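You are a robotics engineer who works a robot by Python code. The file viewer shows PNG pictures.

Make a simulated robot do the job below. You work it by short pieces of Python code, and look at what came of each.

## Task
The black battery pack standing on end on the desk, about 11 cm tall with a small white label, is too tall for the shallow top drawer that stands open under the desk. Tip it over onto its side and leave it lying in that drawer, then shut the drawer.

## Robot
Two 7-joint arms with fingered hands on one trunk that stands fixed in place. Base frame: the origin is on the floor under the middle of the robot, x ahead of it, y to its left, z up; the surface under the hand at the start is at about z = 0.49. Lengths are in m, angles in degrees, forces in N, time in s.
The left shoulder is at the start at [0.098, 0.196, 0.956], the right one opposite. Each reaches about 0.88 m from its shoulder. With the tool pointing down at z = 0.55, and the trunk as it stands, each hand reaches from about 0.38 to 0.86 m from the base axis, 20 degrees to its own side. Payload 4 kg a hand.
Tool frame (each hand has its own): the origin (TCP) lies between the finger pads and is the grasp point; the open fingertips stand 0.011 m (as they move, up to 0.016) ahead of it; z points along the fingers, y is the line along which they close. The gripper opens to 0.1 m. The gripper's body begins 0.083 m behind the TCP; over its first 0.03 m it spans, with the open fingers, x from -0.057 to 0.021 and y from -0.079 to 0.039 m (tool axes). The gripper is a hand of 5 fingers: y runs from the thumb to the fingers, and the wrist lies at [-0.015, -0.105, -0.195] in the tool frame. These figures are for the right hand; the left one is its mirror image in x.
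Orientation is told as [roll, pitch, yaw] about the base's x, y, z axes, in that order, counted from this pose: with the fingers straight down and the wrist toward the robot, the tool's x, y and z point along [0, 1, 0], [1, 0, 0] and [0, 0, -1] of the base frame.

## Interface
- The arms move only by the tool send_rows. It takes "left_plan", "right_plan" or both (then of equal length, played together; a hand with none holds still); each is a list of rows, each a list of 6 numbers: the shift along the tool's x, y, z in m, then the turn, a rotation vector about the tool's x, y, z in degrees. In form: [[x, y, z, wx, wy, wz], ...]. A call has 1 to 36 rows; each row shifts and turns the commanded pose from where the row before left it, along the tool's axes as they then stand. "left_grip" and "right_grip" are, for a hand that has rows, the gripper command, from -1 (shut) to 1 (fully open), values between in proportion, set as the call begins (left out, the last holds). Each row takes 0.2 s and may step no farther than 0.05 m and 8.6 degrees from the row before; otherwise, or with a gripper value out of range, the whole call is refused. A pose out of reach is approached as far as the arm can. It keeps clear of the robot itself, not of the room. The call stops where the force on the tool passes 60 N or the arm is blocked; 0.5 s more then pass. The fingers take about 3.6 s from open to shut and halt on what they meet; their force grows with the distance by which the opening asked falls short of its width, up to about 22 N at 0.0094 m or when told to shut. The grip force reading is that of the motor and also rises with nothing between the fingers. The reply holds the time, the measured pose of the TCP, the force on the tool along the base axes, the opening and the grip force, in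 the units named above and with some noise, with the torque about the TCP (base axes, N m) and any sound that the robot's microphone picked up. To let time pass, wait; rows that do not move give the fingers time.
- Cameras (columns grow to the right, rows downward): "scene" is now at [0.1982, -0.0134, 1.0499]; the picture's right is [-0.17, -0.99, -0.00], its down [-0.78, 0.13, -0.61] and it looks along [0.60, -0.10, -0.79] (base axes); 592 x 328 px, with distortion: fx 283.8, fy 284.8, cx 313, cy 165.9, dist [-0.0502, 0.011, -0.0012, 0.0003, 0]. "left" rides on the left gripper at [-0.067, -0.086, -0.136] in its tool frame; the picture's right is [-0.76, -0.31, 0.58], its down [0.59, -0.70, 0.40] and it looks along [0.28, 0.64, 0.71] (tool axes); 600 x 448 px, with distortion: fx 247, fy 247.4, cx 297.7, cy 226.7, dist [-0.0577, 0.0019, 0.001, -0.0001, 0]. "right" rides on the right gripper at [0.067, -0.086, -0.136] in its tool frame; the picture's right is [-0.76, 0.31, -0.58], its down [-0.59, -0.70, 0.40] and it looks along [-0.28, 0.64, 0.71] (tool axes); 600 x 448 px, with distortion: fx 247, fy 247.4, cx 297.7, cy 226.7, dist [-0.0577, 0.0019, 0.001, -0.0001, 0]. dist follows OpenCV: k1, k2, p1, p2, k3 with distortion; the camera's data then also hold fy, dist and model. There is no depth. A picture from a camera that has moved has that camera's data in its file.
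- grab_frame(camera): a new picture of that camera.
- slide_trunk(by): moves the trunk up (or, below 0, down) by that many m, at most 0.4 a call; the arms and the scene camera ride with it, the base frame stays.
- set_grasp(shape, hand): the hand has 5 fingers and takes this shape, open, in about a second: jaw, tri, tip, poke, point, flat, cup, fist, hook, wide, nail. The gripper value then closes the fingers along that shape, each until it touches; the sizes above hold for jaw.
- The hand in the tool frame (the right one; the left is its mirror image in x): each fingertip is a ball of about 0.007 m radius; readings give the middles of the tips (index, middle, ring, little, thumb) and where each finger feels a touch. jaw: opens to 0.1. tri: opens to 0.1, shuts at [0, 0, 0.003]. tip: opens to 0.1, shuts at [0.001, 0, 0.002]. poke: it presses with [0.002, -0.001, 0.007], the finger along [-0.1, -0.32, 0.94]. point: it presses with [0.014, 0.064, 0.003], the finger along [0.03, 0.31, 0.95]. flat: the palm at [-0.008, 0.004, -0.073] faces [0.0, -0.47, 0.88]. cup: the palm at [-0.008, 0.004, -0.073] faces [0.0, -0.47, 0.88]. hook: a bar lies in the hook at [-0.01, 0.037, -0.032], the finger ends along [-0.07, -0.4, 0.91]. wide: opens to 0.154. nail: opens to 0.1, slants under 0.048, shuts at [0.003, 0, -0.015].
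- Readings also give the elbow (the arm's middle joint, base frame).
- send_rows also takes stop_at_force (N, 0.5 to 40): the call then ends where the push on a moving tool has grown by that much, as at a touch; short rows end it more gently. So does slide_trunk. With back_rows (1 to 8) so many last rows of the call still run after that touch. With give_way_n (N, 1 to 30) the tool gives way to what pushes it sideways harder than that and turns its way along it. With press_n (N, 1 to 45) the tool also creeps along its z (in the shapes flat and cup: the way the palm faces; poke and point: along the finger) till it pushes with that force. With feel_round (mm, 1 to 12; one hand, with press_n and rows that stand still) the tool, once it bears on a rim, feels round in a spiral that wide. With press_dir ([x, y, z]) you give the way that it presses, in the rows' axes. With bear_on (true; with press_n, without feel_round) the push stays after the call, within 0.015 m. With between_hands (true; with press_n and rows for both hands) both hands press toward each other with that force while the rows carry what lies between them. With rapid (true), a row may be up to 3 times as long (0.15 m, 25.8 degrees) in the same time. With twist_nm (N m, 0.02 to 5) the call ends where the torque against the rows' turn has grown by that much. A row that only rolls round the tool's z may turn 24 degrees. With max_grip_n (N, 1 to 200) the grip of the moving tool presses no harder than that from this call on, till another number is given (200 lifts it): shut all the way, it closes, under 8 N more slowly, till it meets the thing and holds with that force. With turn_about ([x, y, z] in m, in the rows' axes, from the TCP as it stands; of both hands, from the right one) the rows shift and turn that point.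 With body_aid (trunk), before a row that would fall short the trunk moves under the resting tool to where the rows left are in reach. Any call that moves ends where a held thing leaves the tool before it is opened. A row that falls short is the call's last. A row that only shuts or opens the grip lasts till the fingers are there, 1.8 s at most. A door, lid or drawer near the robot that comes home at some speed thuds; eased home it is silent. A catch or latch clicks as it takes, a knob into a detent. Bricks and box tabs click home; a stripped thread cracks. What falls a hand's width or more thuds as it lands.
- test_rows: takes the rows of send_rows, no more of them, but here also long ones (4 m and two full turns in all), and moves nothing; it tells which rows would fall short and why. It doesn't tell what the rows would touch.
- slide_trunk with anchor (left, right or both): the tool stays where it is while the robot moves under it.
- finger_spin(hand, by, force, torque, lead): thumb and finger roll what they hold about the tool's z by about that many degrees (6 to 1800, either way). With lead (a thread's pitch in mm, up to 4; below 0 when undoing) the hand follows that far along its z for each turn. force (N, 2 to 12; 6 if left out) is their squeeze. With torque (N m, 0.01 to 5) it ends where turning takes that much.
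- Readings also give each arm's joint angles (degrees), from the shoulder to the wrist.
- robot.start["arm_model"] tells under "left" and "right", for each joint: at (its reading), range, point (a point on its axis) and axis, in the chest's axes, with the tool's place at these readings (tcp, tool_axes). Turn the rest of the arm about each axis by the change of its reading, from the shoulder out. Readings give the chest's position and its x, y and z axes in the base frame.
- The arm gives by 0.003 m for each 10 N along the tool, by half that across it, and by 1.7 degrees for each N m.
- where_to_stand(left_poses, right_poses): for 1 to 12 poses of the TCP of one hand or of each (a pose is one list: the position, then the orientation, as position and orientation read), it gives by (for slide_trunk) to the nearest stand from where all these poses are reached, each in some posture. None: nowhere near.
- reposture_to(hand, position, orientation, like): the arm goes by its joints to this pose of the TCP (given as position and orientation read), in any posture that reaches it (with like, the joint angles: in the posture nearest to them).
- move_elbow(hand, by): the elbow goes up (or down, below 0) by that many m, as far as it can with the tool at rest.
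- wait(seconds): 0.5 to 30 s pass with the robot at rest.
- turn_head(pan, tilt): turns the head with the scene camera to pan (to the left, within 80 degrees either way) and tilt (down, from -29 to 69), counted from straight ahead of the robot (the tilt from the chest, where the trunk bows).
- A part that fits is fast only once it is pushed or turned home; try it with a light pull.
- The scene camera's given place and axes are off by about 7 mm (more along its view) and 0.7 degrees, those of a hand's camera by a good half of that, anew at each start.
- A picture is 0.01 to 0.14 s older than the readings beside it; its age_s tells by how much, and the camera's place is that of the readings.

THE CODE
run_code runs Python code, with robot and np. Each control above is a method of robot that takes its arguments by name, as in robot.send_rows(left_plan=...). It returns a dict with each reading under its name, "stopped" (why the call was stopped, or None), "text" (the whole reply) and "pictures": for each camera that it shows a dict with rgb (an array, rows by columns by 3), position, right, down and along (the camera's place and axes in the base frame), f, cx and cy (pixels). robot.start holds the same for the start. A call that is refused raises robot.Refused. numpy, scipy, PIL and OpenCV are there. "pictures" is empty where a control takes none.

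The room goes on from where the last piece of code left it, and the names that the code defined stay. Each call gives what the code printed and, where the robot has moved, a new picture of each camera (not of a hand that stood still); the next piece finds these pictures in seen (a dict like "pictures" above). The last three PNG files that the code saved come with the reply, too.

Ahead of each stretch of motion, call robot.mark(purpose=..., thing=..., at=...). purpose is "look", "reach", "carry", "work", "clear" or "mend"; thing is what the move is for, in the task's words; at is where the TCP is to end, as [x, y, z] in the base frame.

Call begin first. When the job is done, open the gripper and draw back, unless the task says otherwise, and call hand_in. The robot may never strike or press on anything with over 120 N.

Request:
begin()

```text
The code runs in /workdir/runs/start0.
t: 0.0
left_position: [0.5677, -0.0471, 1.022]
left_orientation: [-0.1, 0.1, 0.0]
left_contact_force: [1.1, -0.2, 0.1]
left_wrist_torque: [0.0, -0.02, 0.01]
left_gripper_width: 0.0998
left_grasp_force: 0.1
left_shape: jaw
left_fingertips: [[-0.0056, 0.055, -0.0004], [0.0102, 0.0574, 0.004], [0.0279, 0.0583, -0.0003], [0.0426, 0.0532, -0.0218], [-0.0003, -0.058, 0.003]]
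left_joint angles: [116.7, 10.1, -58.3, 92.0, 63.2, -115.2, 68.8]
left_elbow: [0.4285, 0.2302, 1.0405]
right_position: [0.458, -0.461, 0.9818]
right_orientation: [-0.1, 0.0, 0.1]
right_contact_force: [-0.2, -0.2, 0.5]
right_wrist_torque: [0.04, -0.01, -0.01]
right_gripper_width: 0.0997
right_grasp_force: 0.0
right_shape: jaw
right_fingertips: [[0.0056, 0.0552, -0.0004], [-0.0114, 0.0566, 0.004], [-0.028, 0.057, 0.0], [-0.0429, 0.0533, -0.0212], [0.0003, -0.057, 0.0032]]
right_joint angles: [30.9, 146.7, -26.9, 107.9, -27.1, 39.8, 162.6]
right_elbow: [0.048, -0.3991, 1.23]
trunk travel left (down, up): [-0.158, 0.588]
chest position: [0.0794, 0.0009, 0.9607]
chest axes: [[0.9649, 0.0003, -0.2625], [-0.0003, 1.0, 0.0001], [0.2625, -0.0001, 0.9649]]
head pan, tilt: [-9.7, 52.6]
at 0 s; pictures: scene, right, left
```

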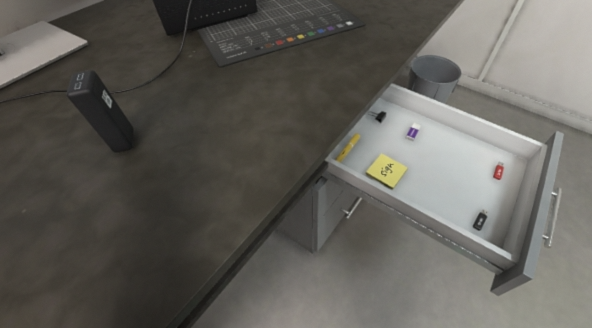

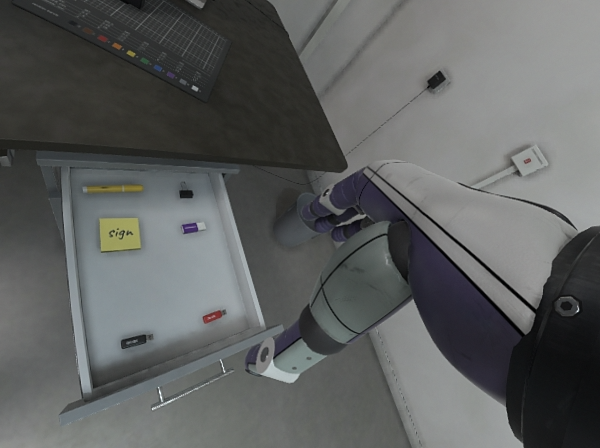

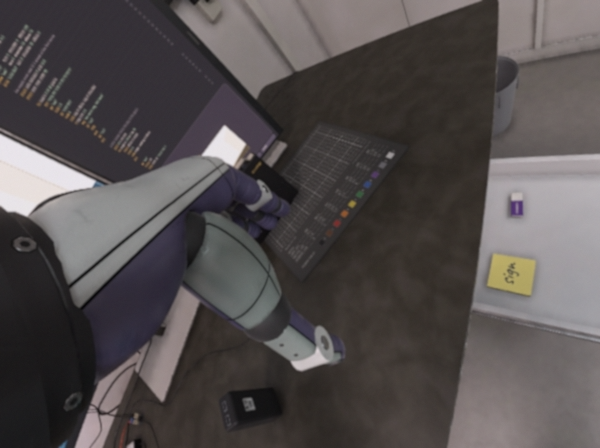

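```python
import cv2, json
from PIL import Image
print(robot.start.keys())
P=robot.start['pictures']
for k,v in P.items():
    print(k,{a:(b if a!='rgb' else b.shape) for a,b in v.items()})
print(robot.start['arm_model'])
def up(pic,name,box=None,s=3):
    im=Image.fromarray(np.asarray(pic['rgb']).astype(np.uint8))
    if box: im=im.crop(box)
    im=im.resize((im.width*s,im.height*s),Image.BICUBIC); im.save(name)
up(P['scene'],'s.png');up(P['right'],'r.png');up(P['left'],'l.png')
```

```text
dict_keys(['stopped', 'text', 't', 'left_position', 'left_orientation', 'left_contact_force', 'left_wrist_torque', 'left_gripper_width', 'left_grasp_force', 'left_shape', 'left_fingertips', 'left_joint angles', 'left_elbow', 'right_position', 'right_orientation', 'right_contact_force', 'right_wrist_torque', 'right_gripper_width', 'right_grasp_force', 'right_shape', 'right_fingertips', 'right_joint angles', 'right_elbow', 'trunk travel left (down, up)', 'chest position', 'chest axes', 'head pan, tilt', 'pictures', 'arm_model'])
scene {'position': array([ 0.1982, -0.0134,  1.0499]), 'right': array([-1.677e-01, -9.858e-01, -1.000e-04]), 'down': array([-0.7832,  0.1333, -0.6073]), 'along': array([ 0.5987, -0.1018, -0.7945]), 'f': 283.8, 'cx': 313.0, 'cy': 165.9, 'fy': 284.8, 'dist': array([-0.0502,  0.011 , -0.0012,  0.0003,  0.    ]), 'model': 'radial', 'age_s': 0.052, 'rgb': (328, 592, 3)}
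right {'position': array([ 0.372 , -0.3948,  1.1195]), 'right': array([ 0.3083, -0.7568,  0.5764]), 'down': array([-0.7018, -0.59  , -0.3991]), 'along': array([ 0.6421, -0.2815, -0.7131]), 'f': 247.0, 'cx': 297.7, 'cy': 226.7, 'fy': 247.4, 'dist': array([-0.0577,  0.0019,  0.001 , -0.0001,  0.    ]), 'model': 'radial', 'age_s': 0.044, 'rgb': (448, 600, 3)}
left {'position': array([ 0.4825, -0.1139,  1.1587]), 'right': array([-0.3059, -0.7563, -0.5783]), 'down': array([-0.7045,  0.5884, -0.3969]), 'along': array([ 0.6404,  0.286 , -0.7128]), 'f': 247.0, 'cx': 297.7, 'cy': 226.7, 'fy': 247.4, 'dist': array([-0.0577,  0.0019,  0.001 , -0.0001,  0.    ]), 'model': 'radial', 'age_s': 0.021, 'rgb': (448, 600, 3)}
{'left': {'at': [116.7, 10.06, -58.33, 92.02, 63.16, -115.17, 68.75], 'range': [[-66.0, 170.0], [-23.0, 147.0], [-147.0, 147.0], [2.0, 144.0], [-164.0, 164.0], [-115.0, 115.0], [-172.0, 172.0]], 'point': [[0.0195, 0.1253, 0.0002], [0.0195, 0.1963, 0.0002], [0.1101, 0.2143, 0.0458], [0.3182, 0.2308, 0.1685], [0.3312, 0.1497, 0.2352], [0.3022, -0.0321, 0.3472], [0.3457, -0.032, 0.3135]], 'axis': [[0.0, -1.0, 0.0001], [-0.4498, 0.0001, 0.8931], [-0.8794, -0.1747, -0.4428], [0.4647, -0.5171, -0.7188], [0.1343, 0.8436, -0.5199], [-0.5712, -0.3628, -0.7363], [-0.79, -0.0005, 0.6131]], 'slides': [False, False, False, False, False, False, False], 'tcp': [0.4548, -0.047, 0.1866], 'tool_axes': [[-0.0007, 1.0, -0.0001], [0.9651, 0.0007, 0.262], [0.262, 0.0, -0.9651]]}, 'right': {'at': [30.88, 146.68, -26.94, 107.86, -27.09, 39.84, 162.59], 'range': [[-66.0, 170.0], [-23.0, 147.0], [-147.0, 147.0], [2.0, 144.0], [-164.0, 164.0], [-115.0, 115.0], [-172.0, 172.0]], 'point': [[0.0195, -0.1251, 0.0002], [0.0195, -0.1961, 0.0002], [-0.0247, -0.2526, 0.0741], [-0.1006, -0.3961, 0.2538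], [-0.0053, -0.435, 0.2781], [0.2061, -0.4763, 0.2808], [0.2496, -0.4763, 0.2471]], 'axis': [[0.0, -1.0, 0.0001], [-0.858, 0.0, -0.5136], [-0.4292, -0.5493, 0.717], [0.1373, 0.745, 0.6528], [0.9813, -0.1919, 0.0126], [0.1835, 0.9542, 0.2363], [0.7902, -0.0003, -0.6128]], 'slides': [False, False, False, False, False, False, False], 'tcp': [0.3588, -0.4614, 0.1203], 'tool_axes': [[0.0002, 1.0, -0.0001], [0.965, -0.0002, 0.2623], [0.2623, -0.0002, -0.965]]}}
at 0 s; pictures: s.png, r.png, l.png
```

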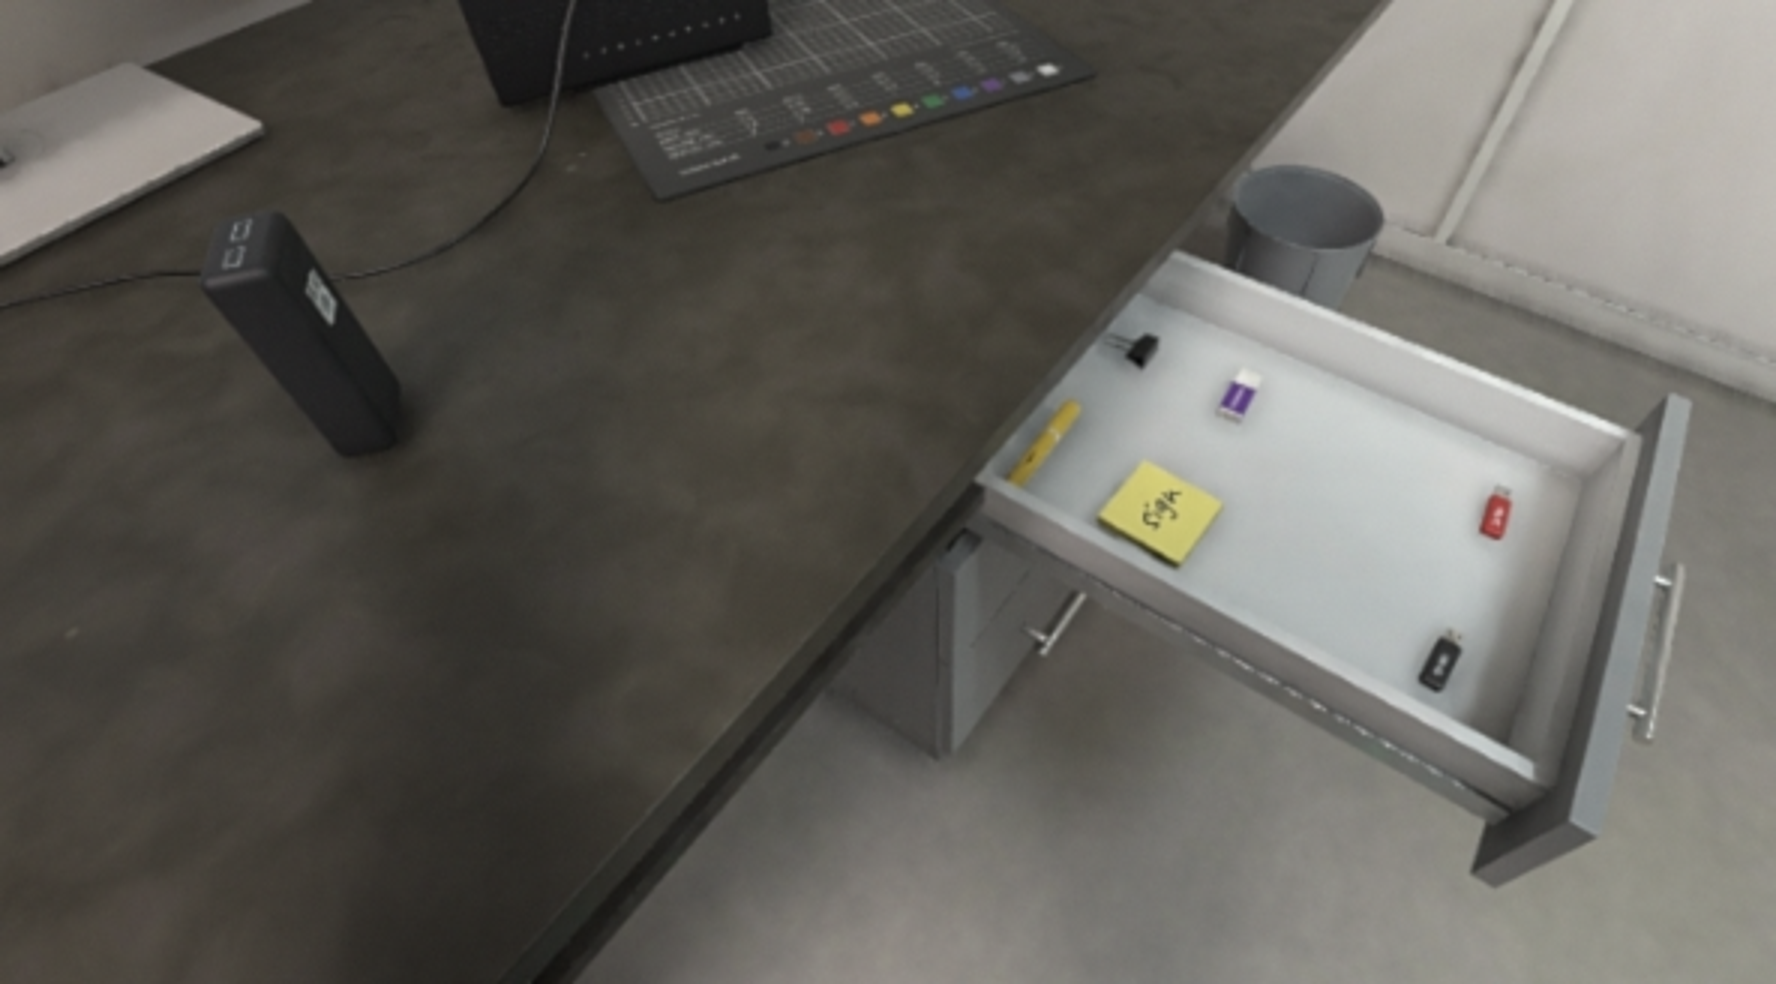

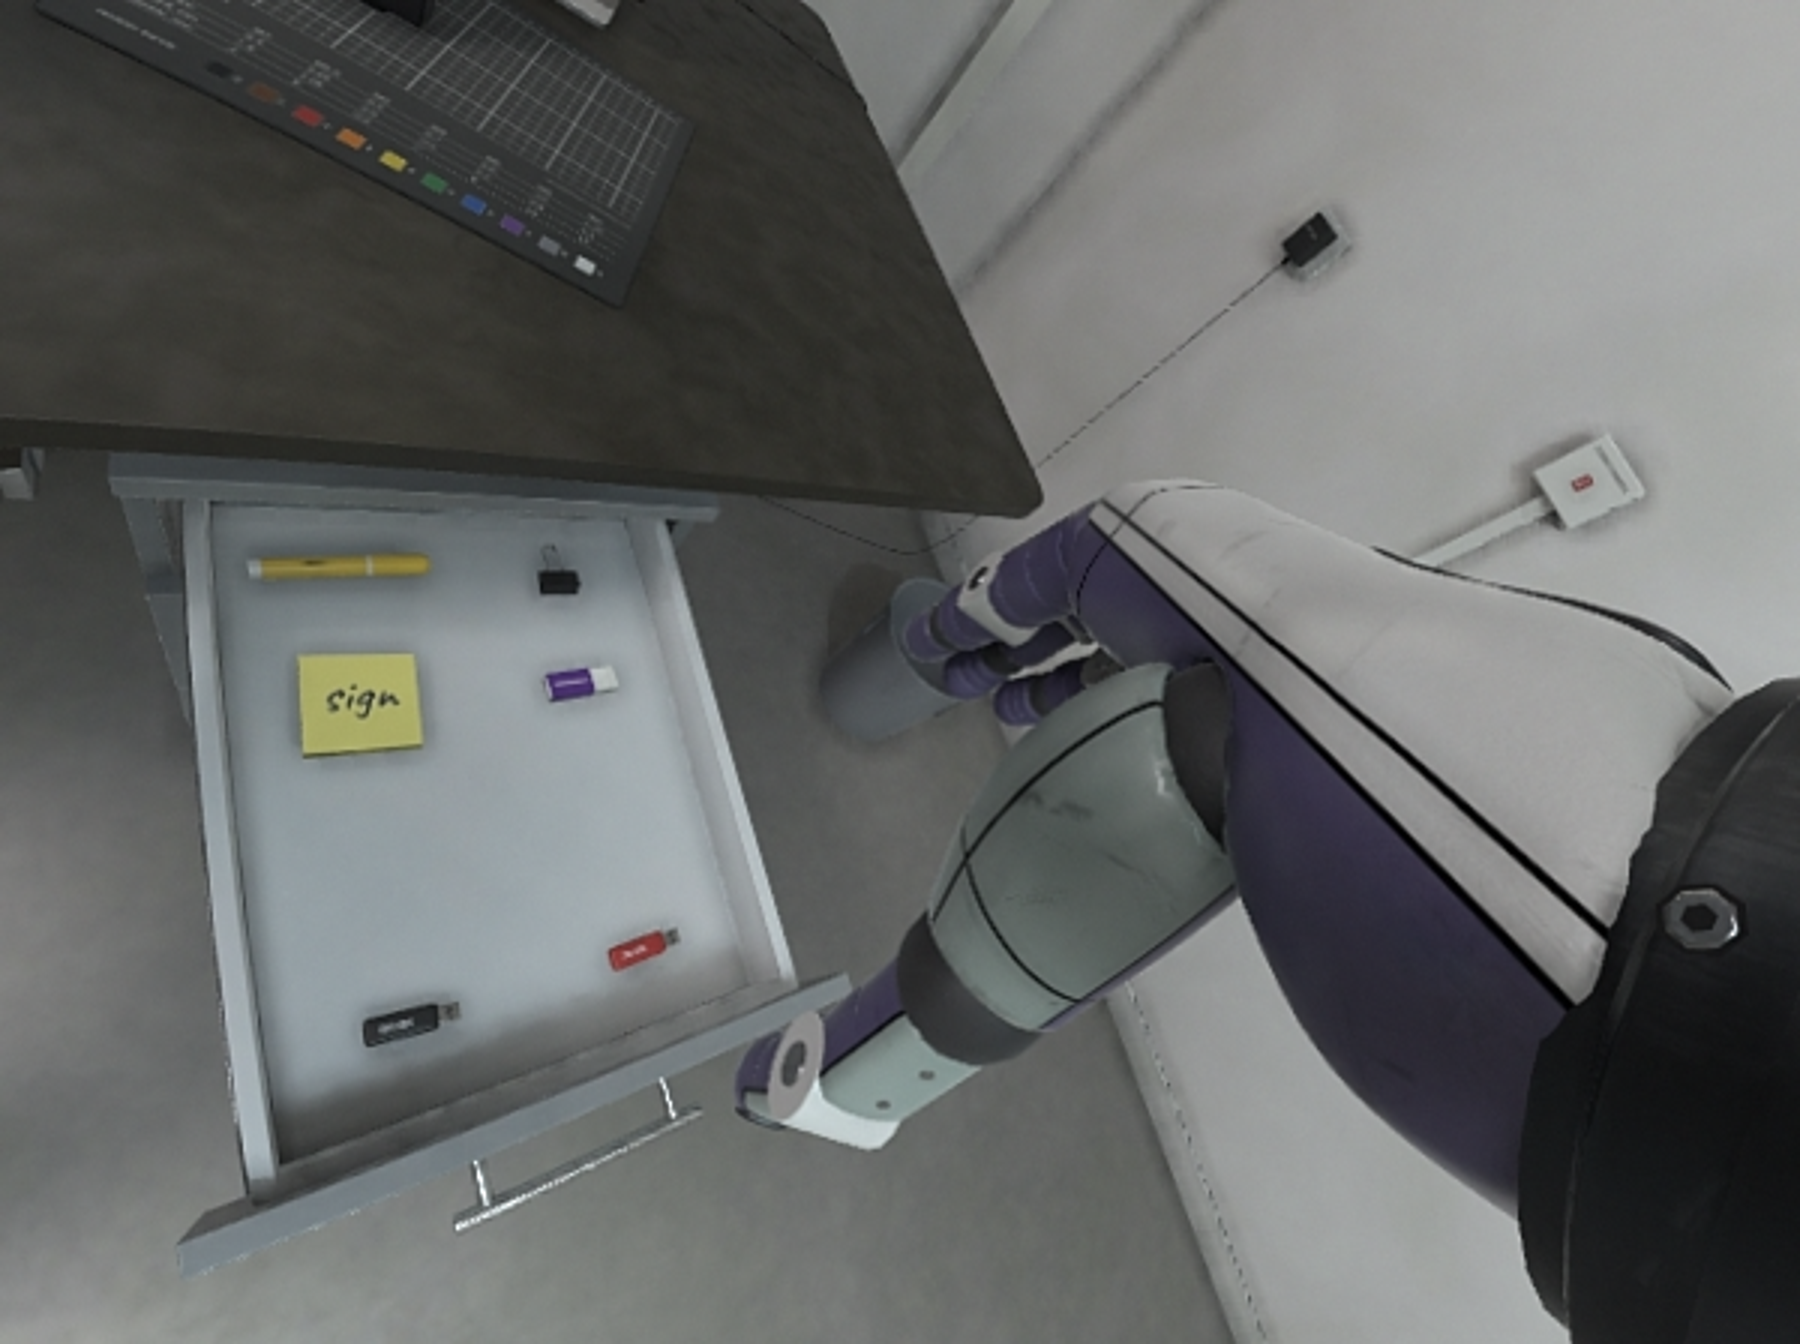

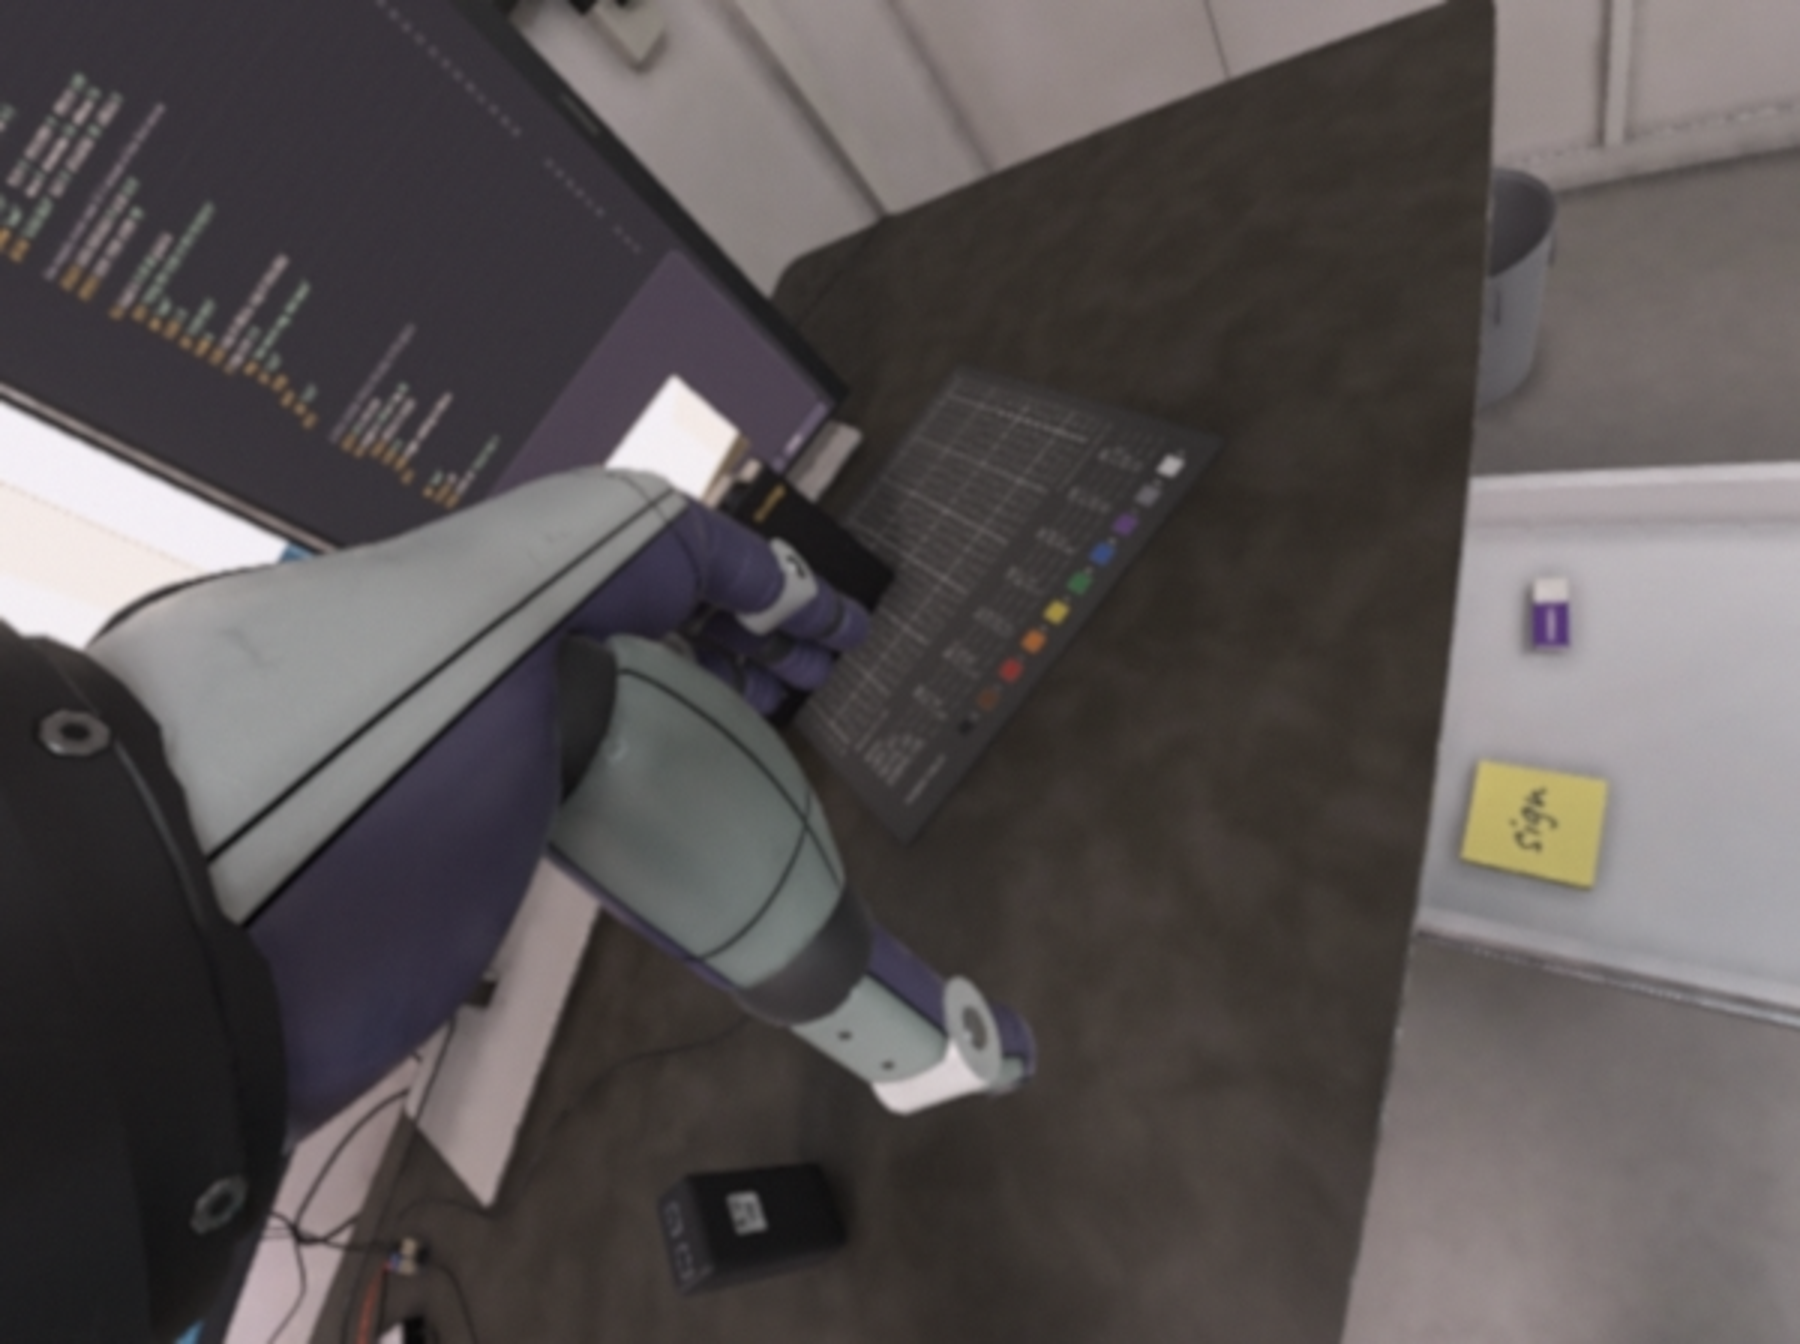

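```python
def ray(pic,u,v):
    K=np.array([[pic['f'],0,pic['cx']],[0,pic['fy'],pic['cy']],[0,0,1.]])
    p=cv2.undistortPointsIter(np.array([[[u,v]]],float),K,np.array(pic['dist']),None,None,(3,100,1e-9))[0,0]
    d=p[0]*np.array(pic['right'])+p[1]*np.array(pic['down'])+np.array(pic['along'])
    return np.array(pic['position']),d/np.linalg.norm(d)
def proj(pic,X):
    X=np.atleast_2d(X)-pic['position']
    c=np.stack([X@pic['right'],X@pic['down'],X@pic['along']],1)
    K=np.array([[pic['f'],0,pic['cx']],[0,pic['fy'],pic['cy']],[0,0,1.]])
    return cv2.projectPoints(c,np.zeros(3),np.zeros(3),K,np.array(pic['dist']))[0][:,0]
def tri(obs):
    A=np.zeros((3,3));b=np.zeros(3);rs=[ray(*o) for o in obs]
    for o,d in rs:
        M=np.eye(3)-np.outer(d,d);A+=M;b+=M@o
    X=np.linalg.solve(A,b)
    return X,[round(float(np.linalg.norm(np.cross(X-o,d))),4) for o,d in rs]
def onz(pic,u,v,z):
    o,d=ray(pic,u,v);return o+d*(z-o[2])/d[2]
def q(x,y,s=3,o=(0,0)): return ((x+.5)/s-.5+o[0],(y+.5)/s-.5+o[1])
S,R_,L=P['scene'],P['right'],P['left']
np.set_printoptions(precision=4,suppress=True)
pts={
'white':dict(s=(1047,69),r=(585,264),l=(1170,465)),
'yellow':dict(s=(901,110),r=(393,160),l=(1056,611)),
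'red':dict(s=(838,127),r=(308,115),l=(1010,670)),
'matc1':dict(s=(1096,73),r=(619,304),l=(1224,438)),
'matc2':dict(s=(659,199),r=(38,6),l=(906,845)),
'note_a':dict(s=(1144,461),r=(414,654),l=(1480,761)),
'note_b':dict(s=(1222,503),r=(423,744),l=(1607,780)),
'note_c':dict(s=(1179,563),r=(303,753),l=(1592,885)),
'note_d':dict(s=(1099,515),r=(298,656),l=(1462,857)),
'eraser':dict(s=(1237,398),r=(571,684),l=(1551,624)),
'usbred':dict(s=(1496,516),r=(637,950)),
'usbblk':dict(s=(1441,664),r=(400,1025)),
'clip':dict(s=(1143,349),r=(559,581)),
'front_top_near_out':dict(s=(1594,837),r=(184,1275)),
'front_top_near_in':dict(s=(1570,820),r=(178,1243)),
'front_top_far_in':dict(s=(1671,395),r=(846,974)),
'handle_near':dict(s=(1644,738),r=(456,1224)),
'handle_far':dict(s=(1678,566),r=(701,1111)),
'wall_near_front':dict(s=(1534,772),r=(260,1180)),
'wall_far_front':dict(s=(1626,434),r=(787,978)),
'label':dict(s=(321,297),l=(746,1212)),
}
cams=dict(s=S,r=R_,l=L)
for k,v in pts.items():
    print(k,*tri([(cams[c],*q(*p)) for c,p in v.items()]))
def upb(pic,name,box,s,g=0.6):
    im=Image.fromarray(np.asarray(pic['rgb']).astype(np.uint8)).crop(box)
    im=im.resize((im.width*s,im.height*s),Image.BICUBIC)
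    a=np.asarray(im)/255.;a=np.clip(a*2.2,0,1)**g
    Image.fromarray((a*255).astype(np.uint8)).save(name)
upb(S,'s.png',(55,55,155,165),10);upb(L,'l.png',(205,370,305,445),10)
```

```text
white [ 0.8472 -0.2014  0.7392] [0.0128, 0.0072, 0.0097]
yellow [ 0.8047 -0.0802  0.7387] [0.0128, 0.0077, 0.0102]
red [ 0.7871 -0.0318  0.7392] [0.0127, 0.0075, 0.01]
matc1 [ 0.8369 -0.2379  0.7387] [0.0134, 0.0075, 0.0098]
matc2 [0.7205 0.0929 0.7378] [0.0125, 0.0081, 0.0097]
note_a [ 0.6416 -0.2598  0.4903] [0.0111, 0.0068, 0.0089]
note_b [ 0.5861 -0.3112  0.4895] [0.0096, 0.0065, 0.0088]
note_c [ 0.5343 -0.2548  0.4915] [0.0095, 0.0067, 0.0093]
note_d [ 0.5896 -0.2039  0.4935] [0.0108, 0.0068, 0.0095]
eraser [ 0.6996 -0.3688  0.4896] [0.0106, 0.0065, 0.0089]
usbred [ 0.5293 -0.534   0.4918] [0.0061, 0.0061]
usbblk [ 0.4109 -0.416   0.4949] [0.0046, 0.0046]
clip [ 0.7635 -0.3006  0.5013] [0.0077, 0.0077]
front_top_near_out [ 0.2672 -0.3954  0.5678] [0.003, 0.003]
front_top_near_in [ 0.2781 -0.3844  0.5715] [0.0033, 0.0033]
front_top_far_in [ 0.5744 -0.6816  0.5649] [0.0069, 0.0069]
handle_near [ 0.3277 -0.5125  0.5128] [0.0042, 0.0042]
handle_far [ 0.4474 -0.6335  0.5106] [0.0046, 0.0046]
wall_near_front [ 0.3126 -0.3995  0.5458] [0.0031, 0.0031]
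wall_far_front [ 0.5561 -0.643   0.5425] [0.0051, 0.0051]
label [0.5548 0.2271 0.8027] [0.0078, 0.0078]
at 0 s; pictures: s.png, l.png
```

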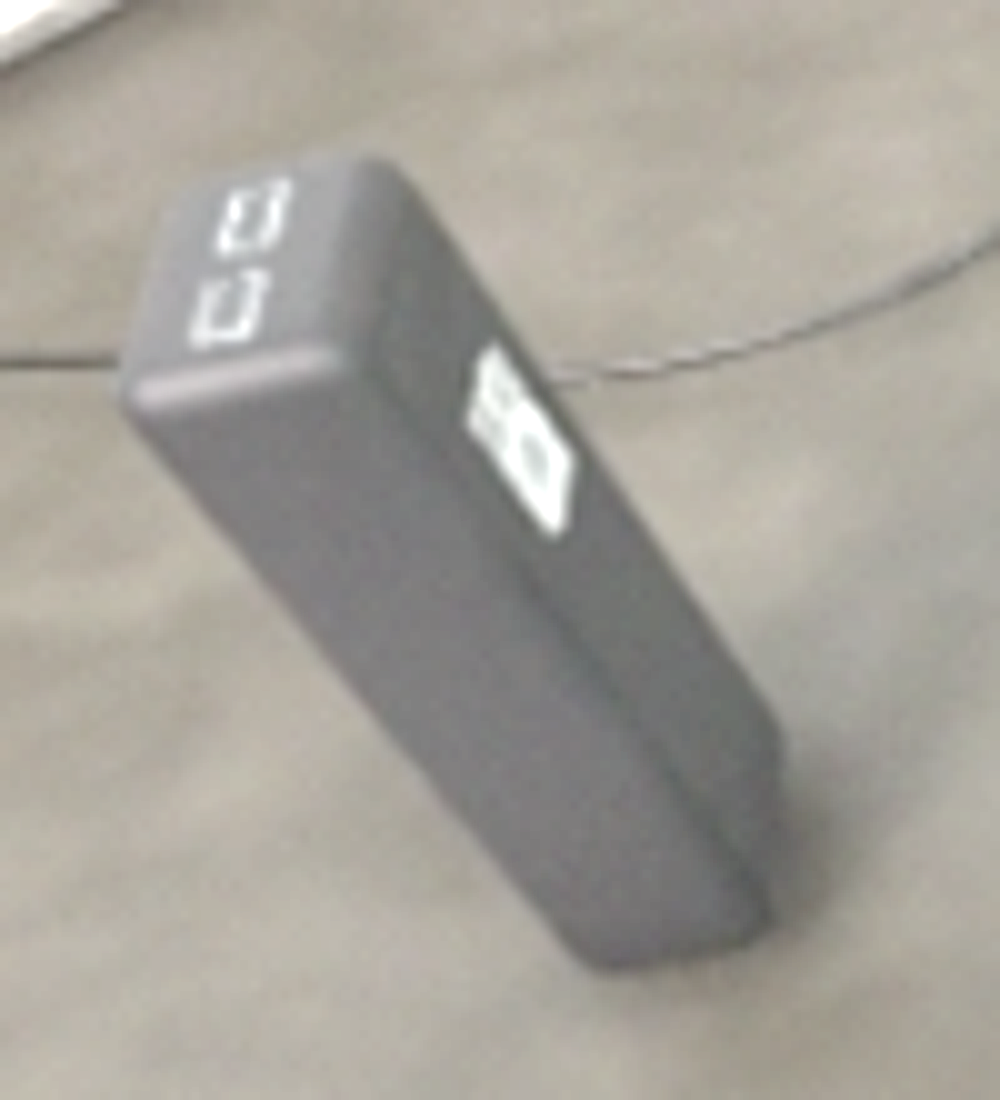

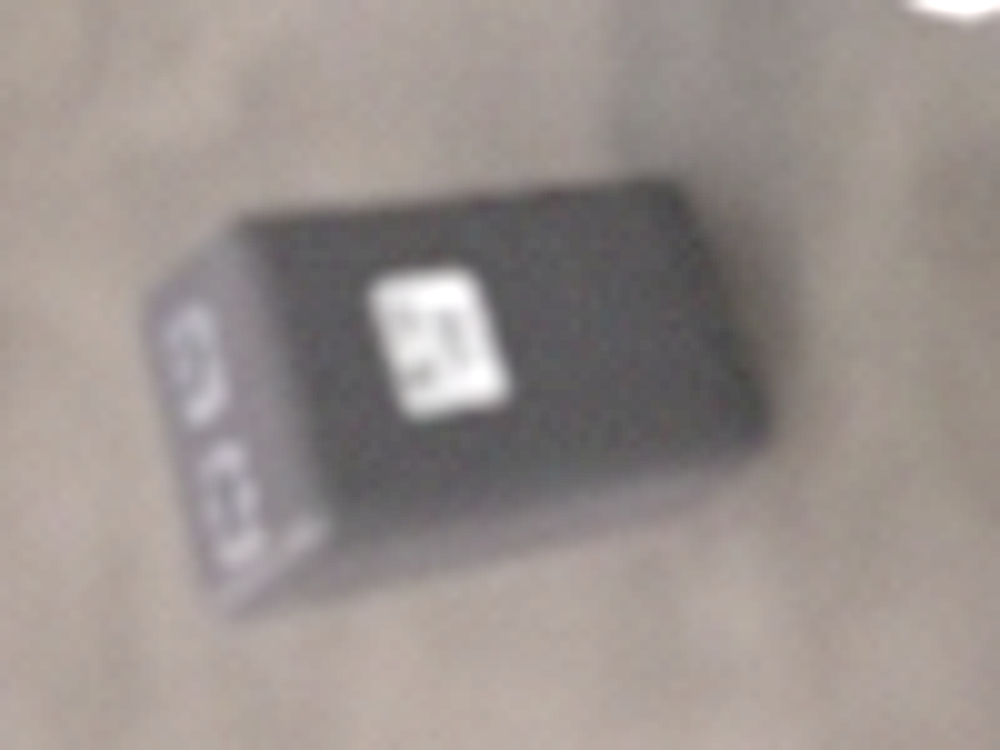

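```python
from scipy.optimize import least_squares
from scipy.spatial.transform import Rotation as Rot
def corr(pic,e):
    M=np.stack([pic['right'],pic['down'],pic['along']],1)
    U,_,Vt=np.linalg.svd(M);M=U@Vt
    M2=M@Rot.from_rotvec(e[3:6]).as_matrix()
    p=dict(pic);p['position']=np.array(pic['position'])+M@e[:3]
    p['right'],p['down'],p['along']=M2[:,0],M2[:,1],M2[:,2]
    return p
obs={k:{c:q(*p) for c,p in v.items()} for k,v in pts.items()}
so=(55,55);lo=(205,370)
obs['lab_tl']=dict(s=q(466,424,10,so),l=q(408,420,10,lo))
obs['lab_tr']=dict(s=q(490,343,10,so),l=q(366,278,10,lo))
obs['lab_br']=dict(s=q(576,456,10,so),l=q(470,265,10,lo))
obs['lab_bl']=dict(s=q(556,540,10,so),l=q(514,402,10,lo))
obs['port1']=dict(s=q(229,308,10,so),l=q(232,505,10,lo))
obs['port2']=dict(s=q(255,215,10,so),l=q(187,362,10,lo))
names=list(obs)
X0=np.array([tri([(cams[c],*p) for c,p in obs[k].items()])[0] for k in names])
groups=[['white','yellow','red','matc1','matc2'],['note_a','note_b','note_c','note_d'],['usbred','usbblk'],['front_top_near_out','front_top_near_in','front_top_far_in'],['handle_near','handle_far'],['wall_near_front','wall_far_front'],['port1','port2'],['lab_tl','lab_tr'],['lab_bl','lab_br']]
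def res(x):
    E=dict(s=x[:6],r=x[6:12],l=x[12:18]);X=x[18:].reshape(-1,3);r=[]
    C={c:corr(cams[c],E[c]) for c in E}
    for k,Xk in zip(names,X):
        for c,p in obs[k].items(): r+=list((proj(C[c],Xk)[0]-p)/0.5)
    for c in E:
        f=1 if c=='s' else .55
        r+=list(E[c][:3]/(np.array([.004,.004,.007])*f))+list(E[c][3:]/np.radians(.5*f))
    for g in groups:
        z=np.array([X[names.index(k),2] for k in g]);r+=list((z-z.mean())/.001)
    return np.array(r)
sol=least_squares(res,np.r_[np.zeros(18),X0.ravel()],loss='soft_l1')
E=dict(s=sol.x[:6],r=sol.x[6:12],l=sol.x[12:18])
for c in E: print(c,E[c][:3],np.degrees(E[c][3:]))
X=dict(zip(names,sol.x[18:].reshape(-1,3)))
for k in X: print(k,X[k])
print(sol.cost)
C={c:corr(cams[c],E[c]) for c in E}
```

```text
s [-0.0017 -0.0056 -0.0068] [ 0.5708 -0.6779  0.0714]
r [ 0.0015 -0.0001  0.0035] [0.0008 0.1189 0.1941]
l [0.0006 0.0046 0.    ] [-0.2015  0.1928 -0.0038]
white [ 0.8475 -0.1995  0.7439]
yellow [ 0.805  -0.0786  0.7437]
red [ 0.7879 -0.0303  0.7439]
matc1 [ 0.8368 -0.2358  0.7438]
matc2 [0.7208 0.0938 0.7434]
note_a [ 0.6421 -0.2572  0.4986]
note_b [ 0.5867 -0.3081  0.4986]
note_c [ 0.5359 -0.2524  0.4988]
note_d [ 0.5914 -0.2017  0.4991]
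eraser [ 0.6991 -0.3649  0.4984]
usbred [ 0.5375 -0.533   0.4943]
usbblk [ 0.4193 -0.416   0.4945]
clip [ 0.7775 -0.2995  0.4993]
front_top_near_out [ 0.2745 -0.3955  0.5691]
front_top_near_in [ 0.2851 -0.385   0.5702]
front_top_far_in [ 0.5808 -0.6789  0.5697]
handle_near [ 0.3353 -0.5119  0.5143]
handle_far [ 0.4548 -0.6312  0.5143]
wall_near_front [ 0.3199 -0.3996  0.5461]
wall_far_front [ 0.5633 -0.641   0.5462]
label [0.5471 0.2212 0.8187]
lab_tl [0.537  0.2198 0.8291]
lab_tr [0.5577 0.2236 0.8282]
lab_br [0.5573 0.222  0.8083]
lab_bl [0.5365 0.2184 0.809 ]
port1 [0.5325 0.2339 0.8531]
port2 [0.5529 0.2379 0.8534]
14.351396776109613
at 0 s; pictures: none, as the robot has not moved
```

```python
def boxpts(c,yaw,w,t,z0,z1,rad=0.004,n=40):
    a=np.array([np.cos(yaw),np.sin(yaw),0]);b=np.array([-np.sin(yaw),np.cos(yaw),0])
    cs=[np.array([c[0],c[1],z])+i*a*(w/2-rad)+j*b*(t/2-rad) for i in(-1,1) for j in(-1,1) for z in(z0+rad,z1-rad)]
    k=np.arange(200)+.5;ph=np.arccos(1-2*k/200);th=np.pi*(1+5**.5)*k
    sp=np.stack([np.cos(th)*np.sin(ph),np.sin(th)*np.sin(ph),np.cos(ph)],1)*rad
    return np.concatenate([c_+sp for c_ in cs])
from scipy.spatial import ConvexHull
def hulld(pp,qs):
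    h=ConvexHull(pp);return (np.array(qs)@h.equations[:,:2].T+h.equations[:,2]).max(1)
sil_s=[q(x,y,10,so) for x,y in [(122,390),(200,505),(350,685),(500,865),(600,970),(700,957),(765,930),(780,745),(700,605),(600,460),(450,240),(380,157),(270,160),(145,280)]]
sil_l=[q(x,y,10,lo) for x,y in [(260,215),(450,197),(650,178),(720,275),(770,410),(600,525),(400,578),(230,618),(175,460),(142,300),(190,258)]]
def rb(x):
    B=boxpts(x[:2],x[2],x[3],x[4],x[5],x[6])
    return np.r_[hulld(proj(C['s'],B),sil_s),hulld(proj(C['l'],B),sil_l),(x[5]-.742)/.003]
sb=least_squares(rb,[.543,.235,.18,.055,.028,.742,.853],diff_step=1e-3)
print(sb.x,np.degrees(sb.x[2]),sb.fun)
for k,(u,v) in dict(e1=(0,415),e2=(500,452),e3=(1030,500)).items(): print(k,onz(C['r'],*q(u,v),.742))
for k,(u,v) in dict(e1=(500,975),e2=(975,455),e3=(1380,0),router=(503,105),router2=(770,42),stand=(262,130),stand2=(0,268),cable=(340,277),cable2=(520,190),cable3=(100,283)).items(): print(k,onz(C['s'],*q(u,v),.742))
for k,(u,v) in dict(pen0=(250,569),pen1=(430,564)).items(): print(k,onz(C['r'],*q(u,v),.497))
for k,(u,v) in dict(w0=(197,503),w1=(676,522)).items(): print(k,onz(C['r'],*q(u,v),.546))
```

```text
[0.5446 0.2364 0.1547 0.048  0.0269 0.741  0.8526] 8.862809050529947 [-0.7077  0.3453  0.3549  0.3646 -0.0565  0.5277  0.1469 -0.5252  0.2175
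  0.1635  0.2238 -0.2559  0.7151  0.6009  0.1705  0.0067 -0.1604 -0.108
  0.0341 -0.349  -0.0357 -0.2594 -0.7894 -0.2865 -0.4126 -0.3417]
e1 [ 0.5204 -0.1199  0.742 ]
e2 [ 0.6673 -0.2649  0.742 ]
e3 [ 1.021  -0.6035  0.742 ]
e1 [0.268  0.1304 0.742 ]
e2 [ 0.4671 -0.0699  0.742 ]
e3 [ 0.9338 -0.5287  0.742 ]
router [0.8779 0.2214 0.742 ]
router2 [0.9417 0.0135 0.742 ]
stand [0.8809 0.404  0.742 ]
stand2 [0.7323 0.5226 0.742 ]
cable [0.6767 0.2893 0.742 ]
cable2 [0.7528 0.1899 0.742 ]
cable3 [0.7017 0.4459 0.742 ]
pen0 [ 0.6269 -0.1309  0.497 ]
pen1 [ 0.7173 -0.2141  0.497 ]
w0 [ 0.6247 -0.095   0.546 ]
w1 [ 0.8807 -0.3473  0.546 ]
at 0 s; pictures: none, as the robot has not moved
```

```python
from scipy.interpolate import CubicSpline, PchipInterpolator
from scipy.spatial.transform import Slerp
R0=np.array([[0,1,0],[1,0,0],[0,0,-1.]]).T
def Rof(rpy): return Rot.from_euler('xyz',rpy,degrees=True).as_matrix()@R0
def rpyof(R): return Rot.from_matrix(R@R0.T).as_euler('xyz',degrees=True)
def rows_from(poses):
    out=[]
    for (p0,Ra),(p1,Rb) in zip(poses[:-1],poses[1:]):
        out.append([float(a) for a in np.r_[Ra.T@(p1-p0),Rot.from_matrix(Ra.T@Rb).as_rotvec(degrees=True)]])
    return out
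def path(wps,vmax=.04,wmax=7.,ease=True,nmin=2):
    W=np.array([np.r_[p,o] for p,o in wps],float)
    d=np.maximum(np.linalg.norm(np.diff(W[:,:3],axis=0),axis=1)/vmax,np.linalg.norm(np.diff(W[:,3:],axis=0),axis=1)/wmax)
    s=np.r_[0,np.cumsum(d)];f=PchipInterpolator(s,W)
    ss=np.linspace(0,s[-1],600);D=f(ss)
    Rs=Rot.from_euler('xyz',D[:,3:],degrees=True)
    dd=np.maximum(np.linalg.norm(np.diff(D[:,:3],axis=0),axis=1)/vmax,np.degrees((Rs[:-1].inv()*Rs[1:]).magnitude())/wmax)
    c=np.r_[0,np.cumsum(dd)]
    n=nmin
    while True:
        w=np.array([min(1,(i+1)/3,(n-i)/3) if ease else 1 for i in range(n)])
        if w.sum()>=c[-1]:break
        n+=1
    t=np.r_[0,np.cumsum(w)]/w.sum()*c[-1]
    return [(x[:3],Rof(x[3:])) for x in f(np.interp(t,c,ss))]
AM=robot.start['arm_model']
def fk(side,qd,st):
    m=AM[side];Rm=np.eye(3);t=np.zeros(3);J=[]
    for i in range(7):
        p=np.array(m['point'][i]);a=np.array(m['axis'][i]);a=a/np.linalg.norm(a)
        J.append(Rm@p+t)
        Ri=Rot.from_rotvec(a*np.radians(qd[i]-m['at'][i])).as_matrix()
        t=Rm@(p-Ri@p)+t;Rm=Rm@Ri
    Cx=np.array(st['chest axes']).T;c=np.array(st['chest position'])
    return Cx@(Rm@np.array(m['tcp'])+t)+c,Cx@Rm@np.array(m['tool_axes']).T,np.array(J)@Cx.T+c
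def ik(side,p,R,q0,st,reg=2e-4):
    rg=np.array(AM[side]['range'])
    def f(x):
        a,b,_=fk(side,x,st);return np.r_[(a-p)*10,Rot.from_matrix(b.T@R).as_rotvec()*2,(x-q0)*reg]
    s=least_squares(f,np.clip(q0,rg[:,0]+.1,rg[:,1]-.1),bounds=(rg[:,0],rg[:,1]))
    return s.x,np.linalg.norm(s.fun[:6])
st=robot.start
print(fk('right',st['right_joint angles'],st))
Bc=np.array([.5446,.2364,.797]);byaw=9.
og=np.array([74,0,byaw]);Rg=Rof(og)
G=Bc+np.array([0,0,.008])-Rg[:,2]*.009
PG=G-Rg[:,2]*.065
print(G,PG)
p0=np.array(st['right_position']);o0=np.array(st['right_orientation'])
A=path([(p0,o0),([.485,-.2,.885],[45,0,4]),([.535,.04,.84],[71,0,8]),(PG,og)])
print(len(A))
print(robot.test_rows(right_plan=rows_from(A+[(G,Rg)]))['text'])
qq=np.array(st['right_joint angles'])
LH=np.array([[.51,-.047,1.019],[.625,-.05,1.02],[.62,0,1.04],[.52,-.05,1.1],[.4825,-.114,1.159],[.463,-.032,1.217]])
for p,R in A+[(G,Rg)]:
    qq,e=ik('right',p,R,qq,st);J=fk('right',qq,st)[2]
    cam=p+R@[.067,-.086,-.136];kn=p+R@[.02,.05,-.06]
    print(p,qq.round(0),round(e,3),'elb',J[3].round(2),'d',[round(float(np.linalg.norm(LH-x,axis=1).min()),3) for x in(cam,J[5],kn)])
qG=qq.copy()
```

```text
(array([ 0.4575, -0.4601,  0.9828]), array([[-0.0008,  1.    ,  0.0006],
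       [ 1.    ,  0.0007, -0.0005],
       [-0.0006,  0.0006, -1.    ]]), array([[ 0.0983, -0.1242,  0.9558],
       [ 0.0983, -0.1952,  0.9558],
       [ 0.0751, -0.2517,  1.0387],
       [ 0.049 , -0.3951,  1.232 ],
       [ 0.1473, -0.4339,  1.2305],
       [ 0.3521, -0.475 ,  1.1776],
       [ 0.3853, -0.475 ,  1.1337]]))
[0.546  0.2279 0.8075] [0.5557 0.1661 0.8254]
20
right hand would fall short: row 16, 17, 18, 19, 20 (row 16: joint 1, 7 at its end (1 is at the shoulder); short by 0.04 m and 2.0 degrees; another posture of the arm reaches the last pose; with body_aid the robot looks for a place from which the rows are in reach)
right fingertips at the last pose, as now bent (base frame): [[0.6, 0.238, 0.815], [0.602, 0.237, 0.798], [0.604, 0.229, 0.783], [0.604, 0.204, 0.774], [0.489, 0.221, 0.809]]
[ 0.458  -0.461   0.9818] [ 31. 147. -27. 108. -27.  40. 162.] 0.0 elb [ 0.05 -0.4   1.23] d [0.304, 0.385, 0.348]
[ 0.4585 -0.4501  0.9767] [ 31. 146. -27. 109. -26.  40. 163.] 0.0 elb [ 0.05 -0.4   1.23] d [0.299, 0.382, 0.342]
[ 0.4598 -0.4278  0.9664] [ 31. 144. -26. 111. -24.  39. 165.] 0.0 elb [ 0.05 -0.41  1.22] d [0.29, 0.375, 0.329]
[ 0.4624 -0.3931  0.9512] [ 31. 142. -25. 114. -21.  37. 167.] 0.0 elb [ 0.05 -0.42  1.21] d [0.276, 0.364, 0.31]
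[ 0.4657 -0.3572  0.9364] [ 31. 139. -24. 118. -19.  34. 169.] 0.0 elb [ 0.06 -0.43  1.2 ] d [0.262, 0.351, 0.293]
[ 0.4695 -0.3211  0.9226] [ 29. 136. -22. 121. -16.  31. 171.] 0.0 elb [ 0.07 -0.44  1.19] d [0.248, 0.339, 0.278]
[ 0.4738 -0.2846  0.9098] [ 27. 132. -20. 124. -14.  27. 172.] 0.0 elb [ 0.08 -0.46  1.18] d [0.235, 0.326, 0.256]
[ 0.4785 -0.2478  0.8981] [ 23. 129. -16. 127. -11.  22. 172.] 0.0 elb [ 0.1  -0.47  1.17] d [0.222, 0.313, 0.229]
[ 0.4835 -0.2106  0.8877] [ 17. 126. -10. 129.  -8.  17. 172.] 0.0 elb [ 0.12 -0.48  1.15] d [0.211, 0.301, 0.203]
[ 0.4892 -0.1732  0.8786] [  8. 122.  -2. 130.  -6.  12. 172.] 0.0 elb [ 0.15 -0.49  1.13] d [0.201, 0.289, 0.179]
[ 0.4963 -0.1359  0.8703] [ -4. 119.   9. 131.  -5.   7. 172.] 0.0 elb [ 0.18 -0.49  1.11] d [0.191, 0.281, 0.16]
[ 0.5045 -0.0986  0.8627] [-20. 117.  24. 131.  -4.   2. 172.] 0.0 elb [ 0.22 -0.5   1.08] d [0.166, 0.262, 0.147]
[ 0.5131 -0.0613  0.8559] [-37. 117.  41. 130.  -4.  -3. 172.] 0.0 elb [ 0.25 -0.49  1.05] d [0.141, 0.238, 0.141]
[ 0.5218 -0.0238  0.8496] [-52. 120.  55. 128.  -4.  -7. 172.] 0.0 elb [ 0.29 -0.48  1.02] d [0.118, 0.215, 0.138]
[0.5299 0.0138 0.8438] [-63. 125.  65. 125.  -5. -10. 172.] 0.0 elb [ 0.32 -0.46  0.99] d [0.099, 0.194, 0.144]
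[0.5371 0.0516 0.8384] [-66. 132.  68. 123.  -3. -14. 172.] 0.042 elb [ 0.35 -0.43  0.98] d [0.088, 0.171, 0.158]
[0.5437 0.0897 0.8335] [-66. 139.  68. 120.  -0. -17. 172.] 0.117 elb [ 0.37 -0.4   0.99] d [0.09, 0.148, 0.177]
[0.5498 0.1279 0.8292] [-66. 145.  69. 116.   2. -19. 172.] 0.178 elb [ 0.4  -0.37  0.99] d [0.105, 0.132, 0.194]
[0.5538 0.1534 0.8266] [-66. 147.  69. 115.   3. -19. 172.] 0.266 elb [ 0.4  -0.36  0.99] d [0.121, 0.128, 0.209]
[0.5557 0.1661 0.8254] [-66. 147.  69. 115.   3. -18. 172.] 0.364 elb [ 0.4  -0.36  0.99] d [0.129, 0.127, 0.217]
[0.546  0.2279 0.8075] [-66. 147.  69. 118.   3. -19. 172.] 0.938 elb [ 0.4  -0.36  0.99] d [0.189, 0.131, 0.27]
at 0 s; pictures: scene
```

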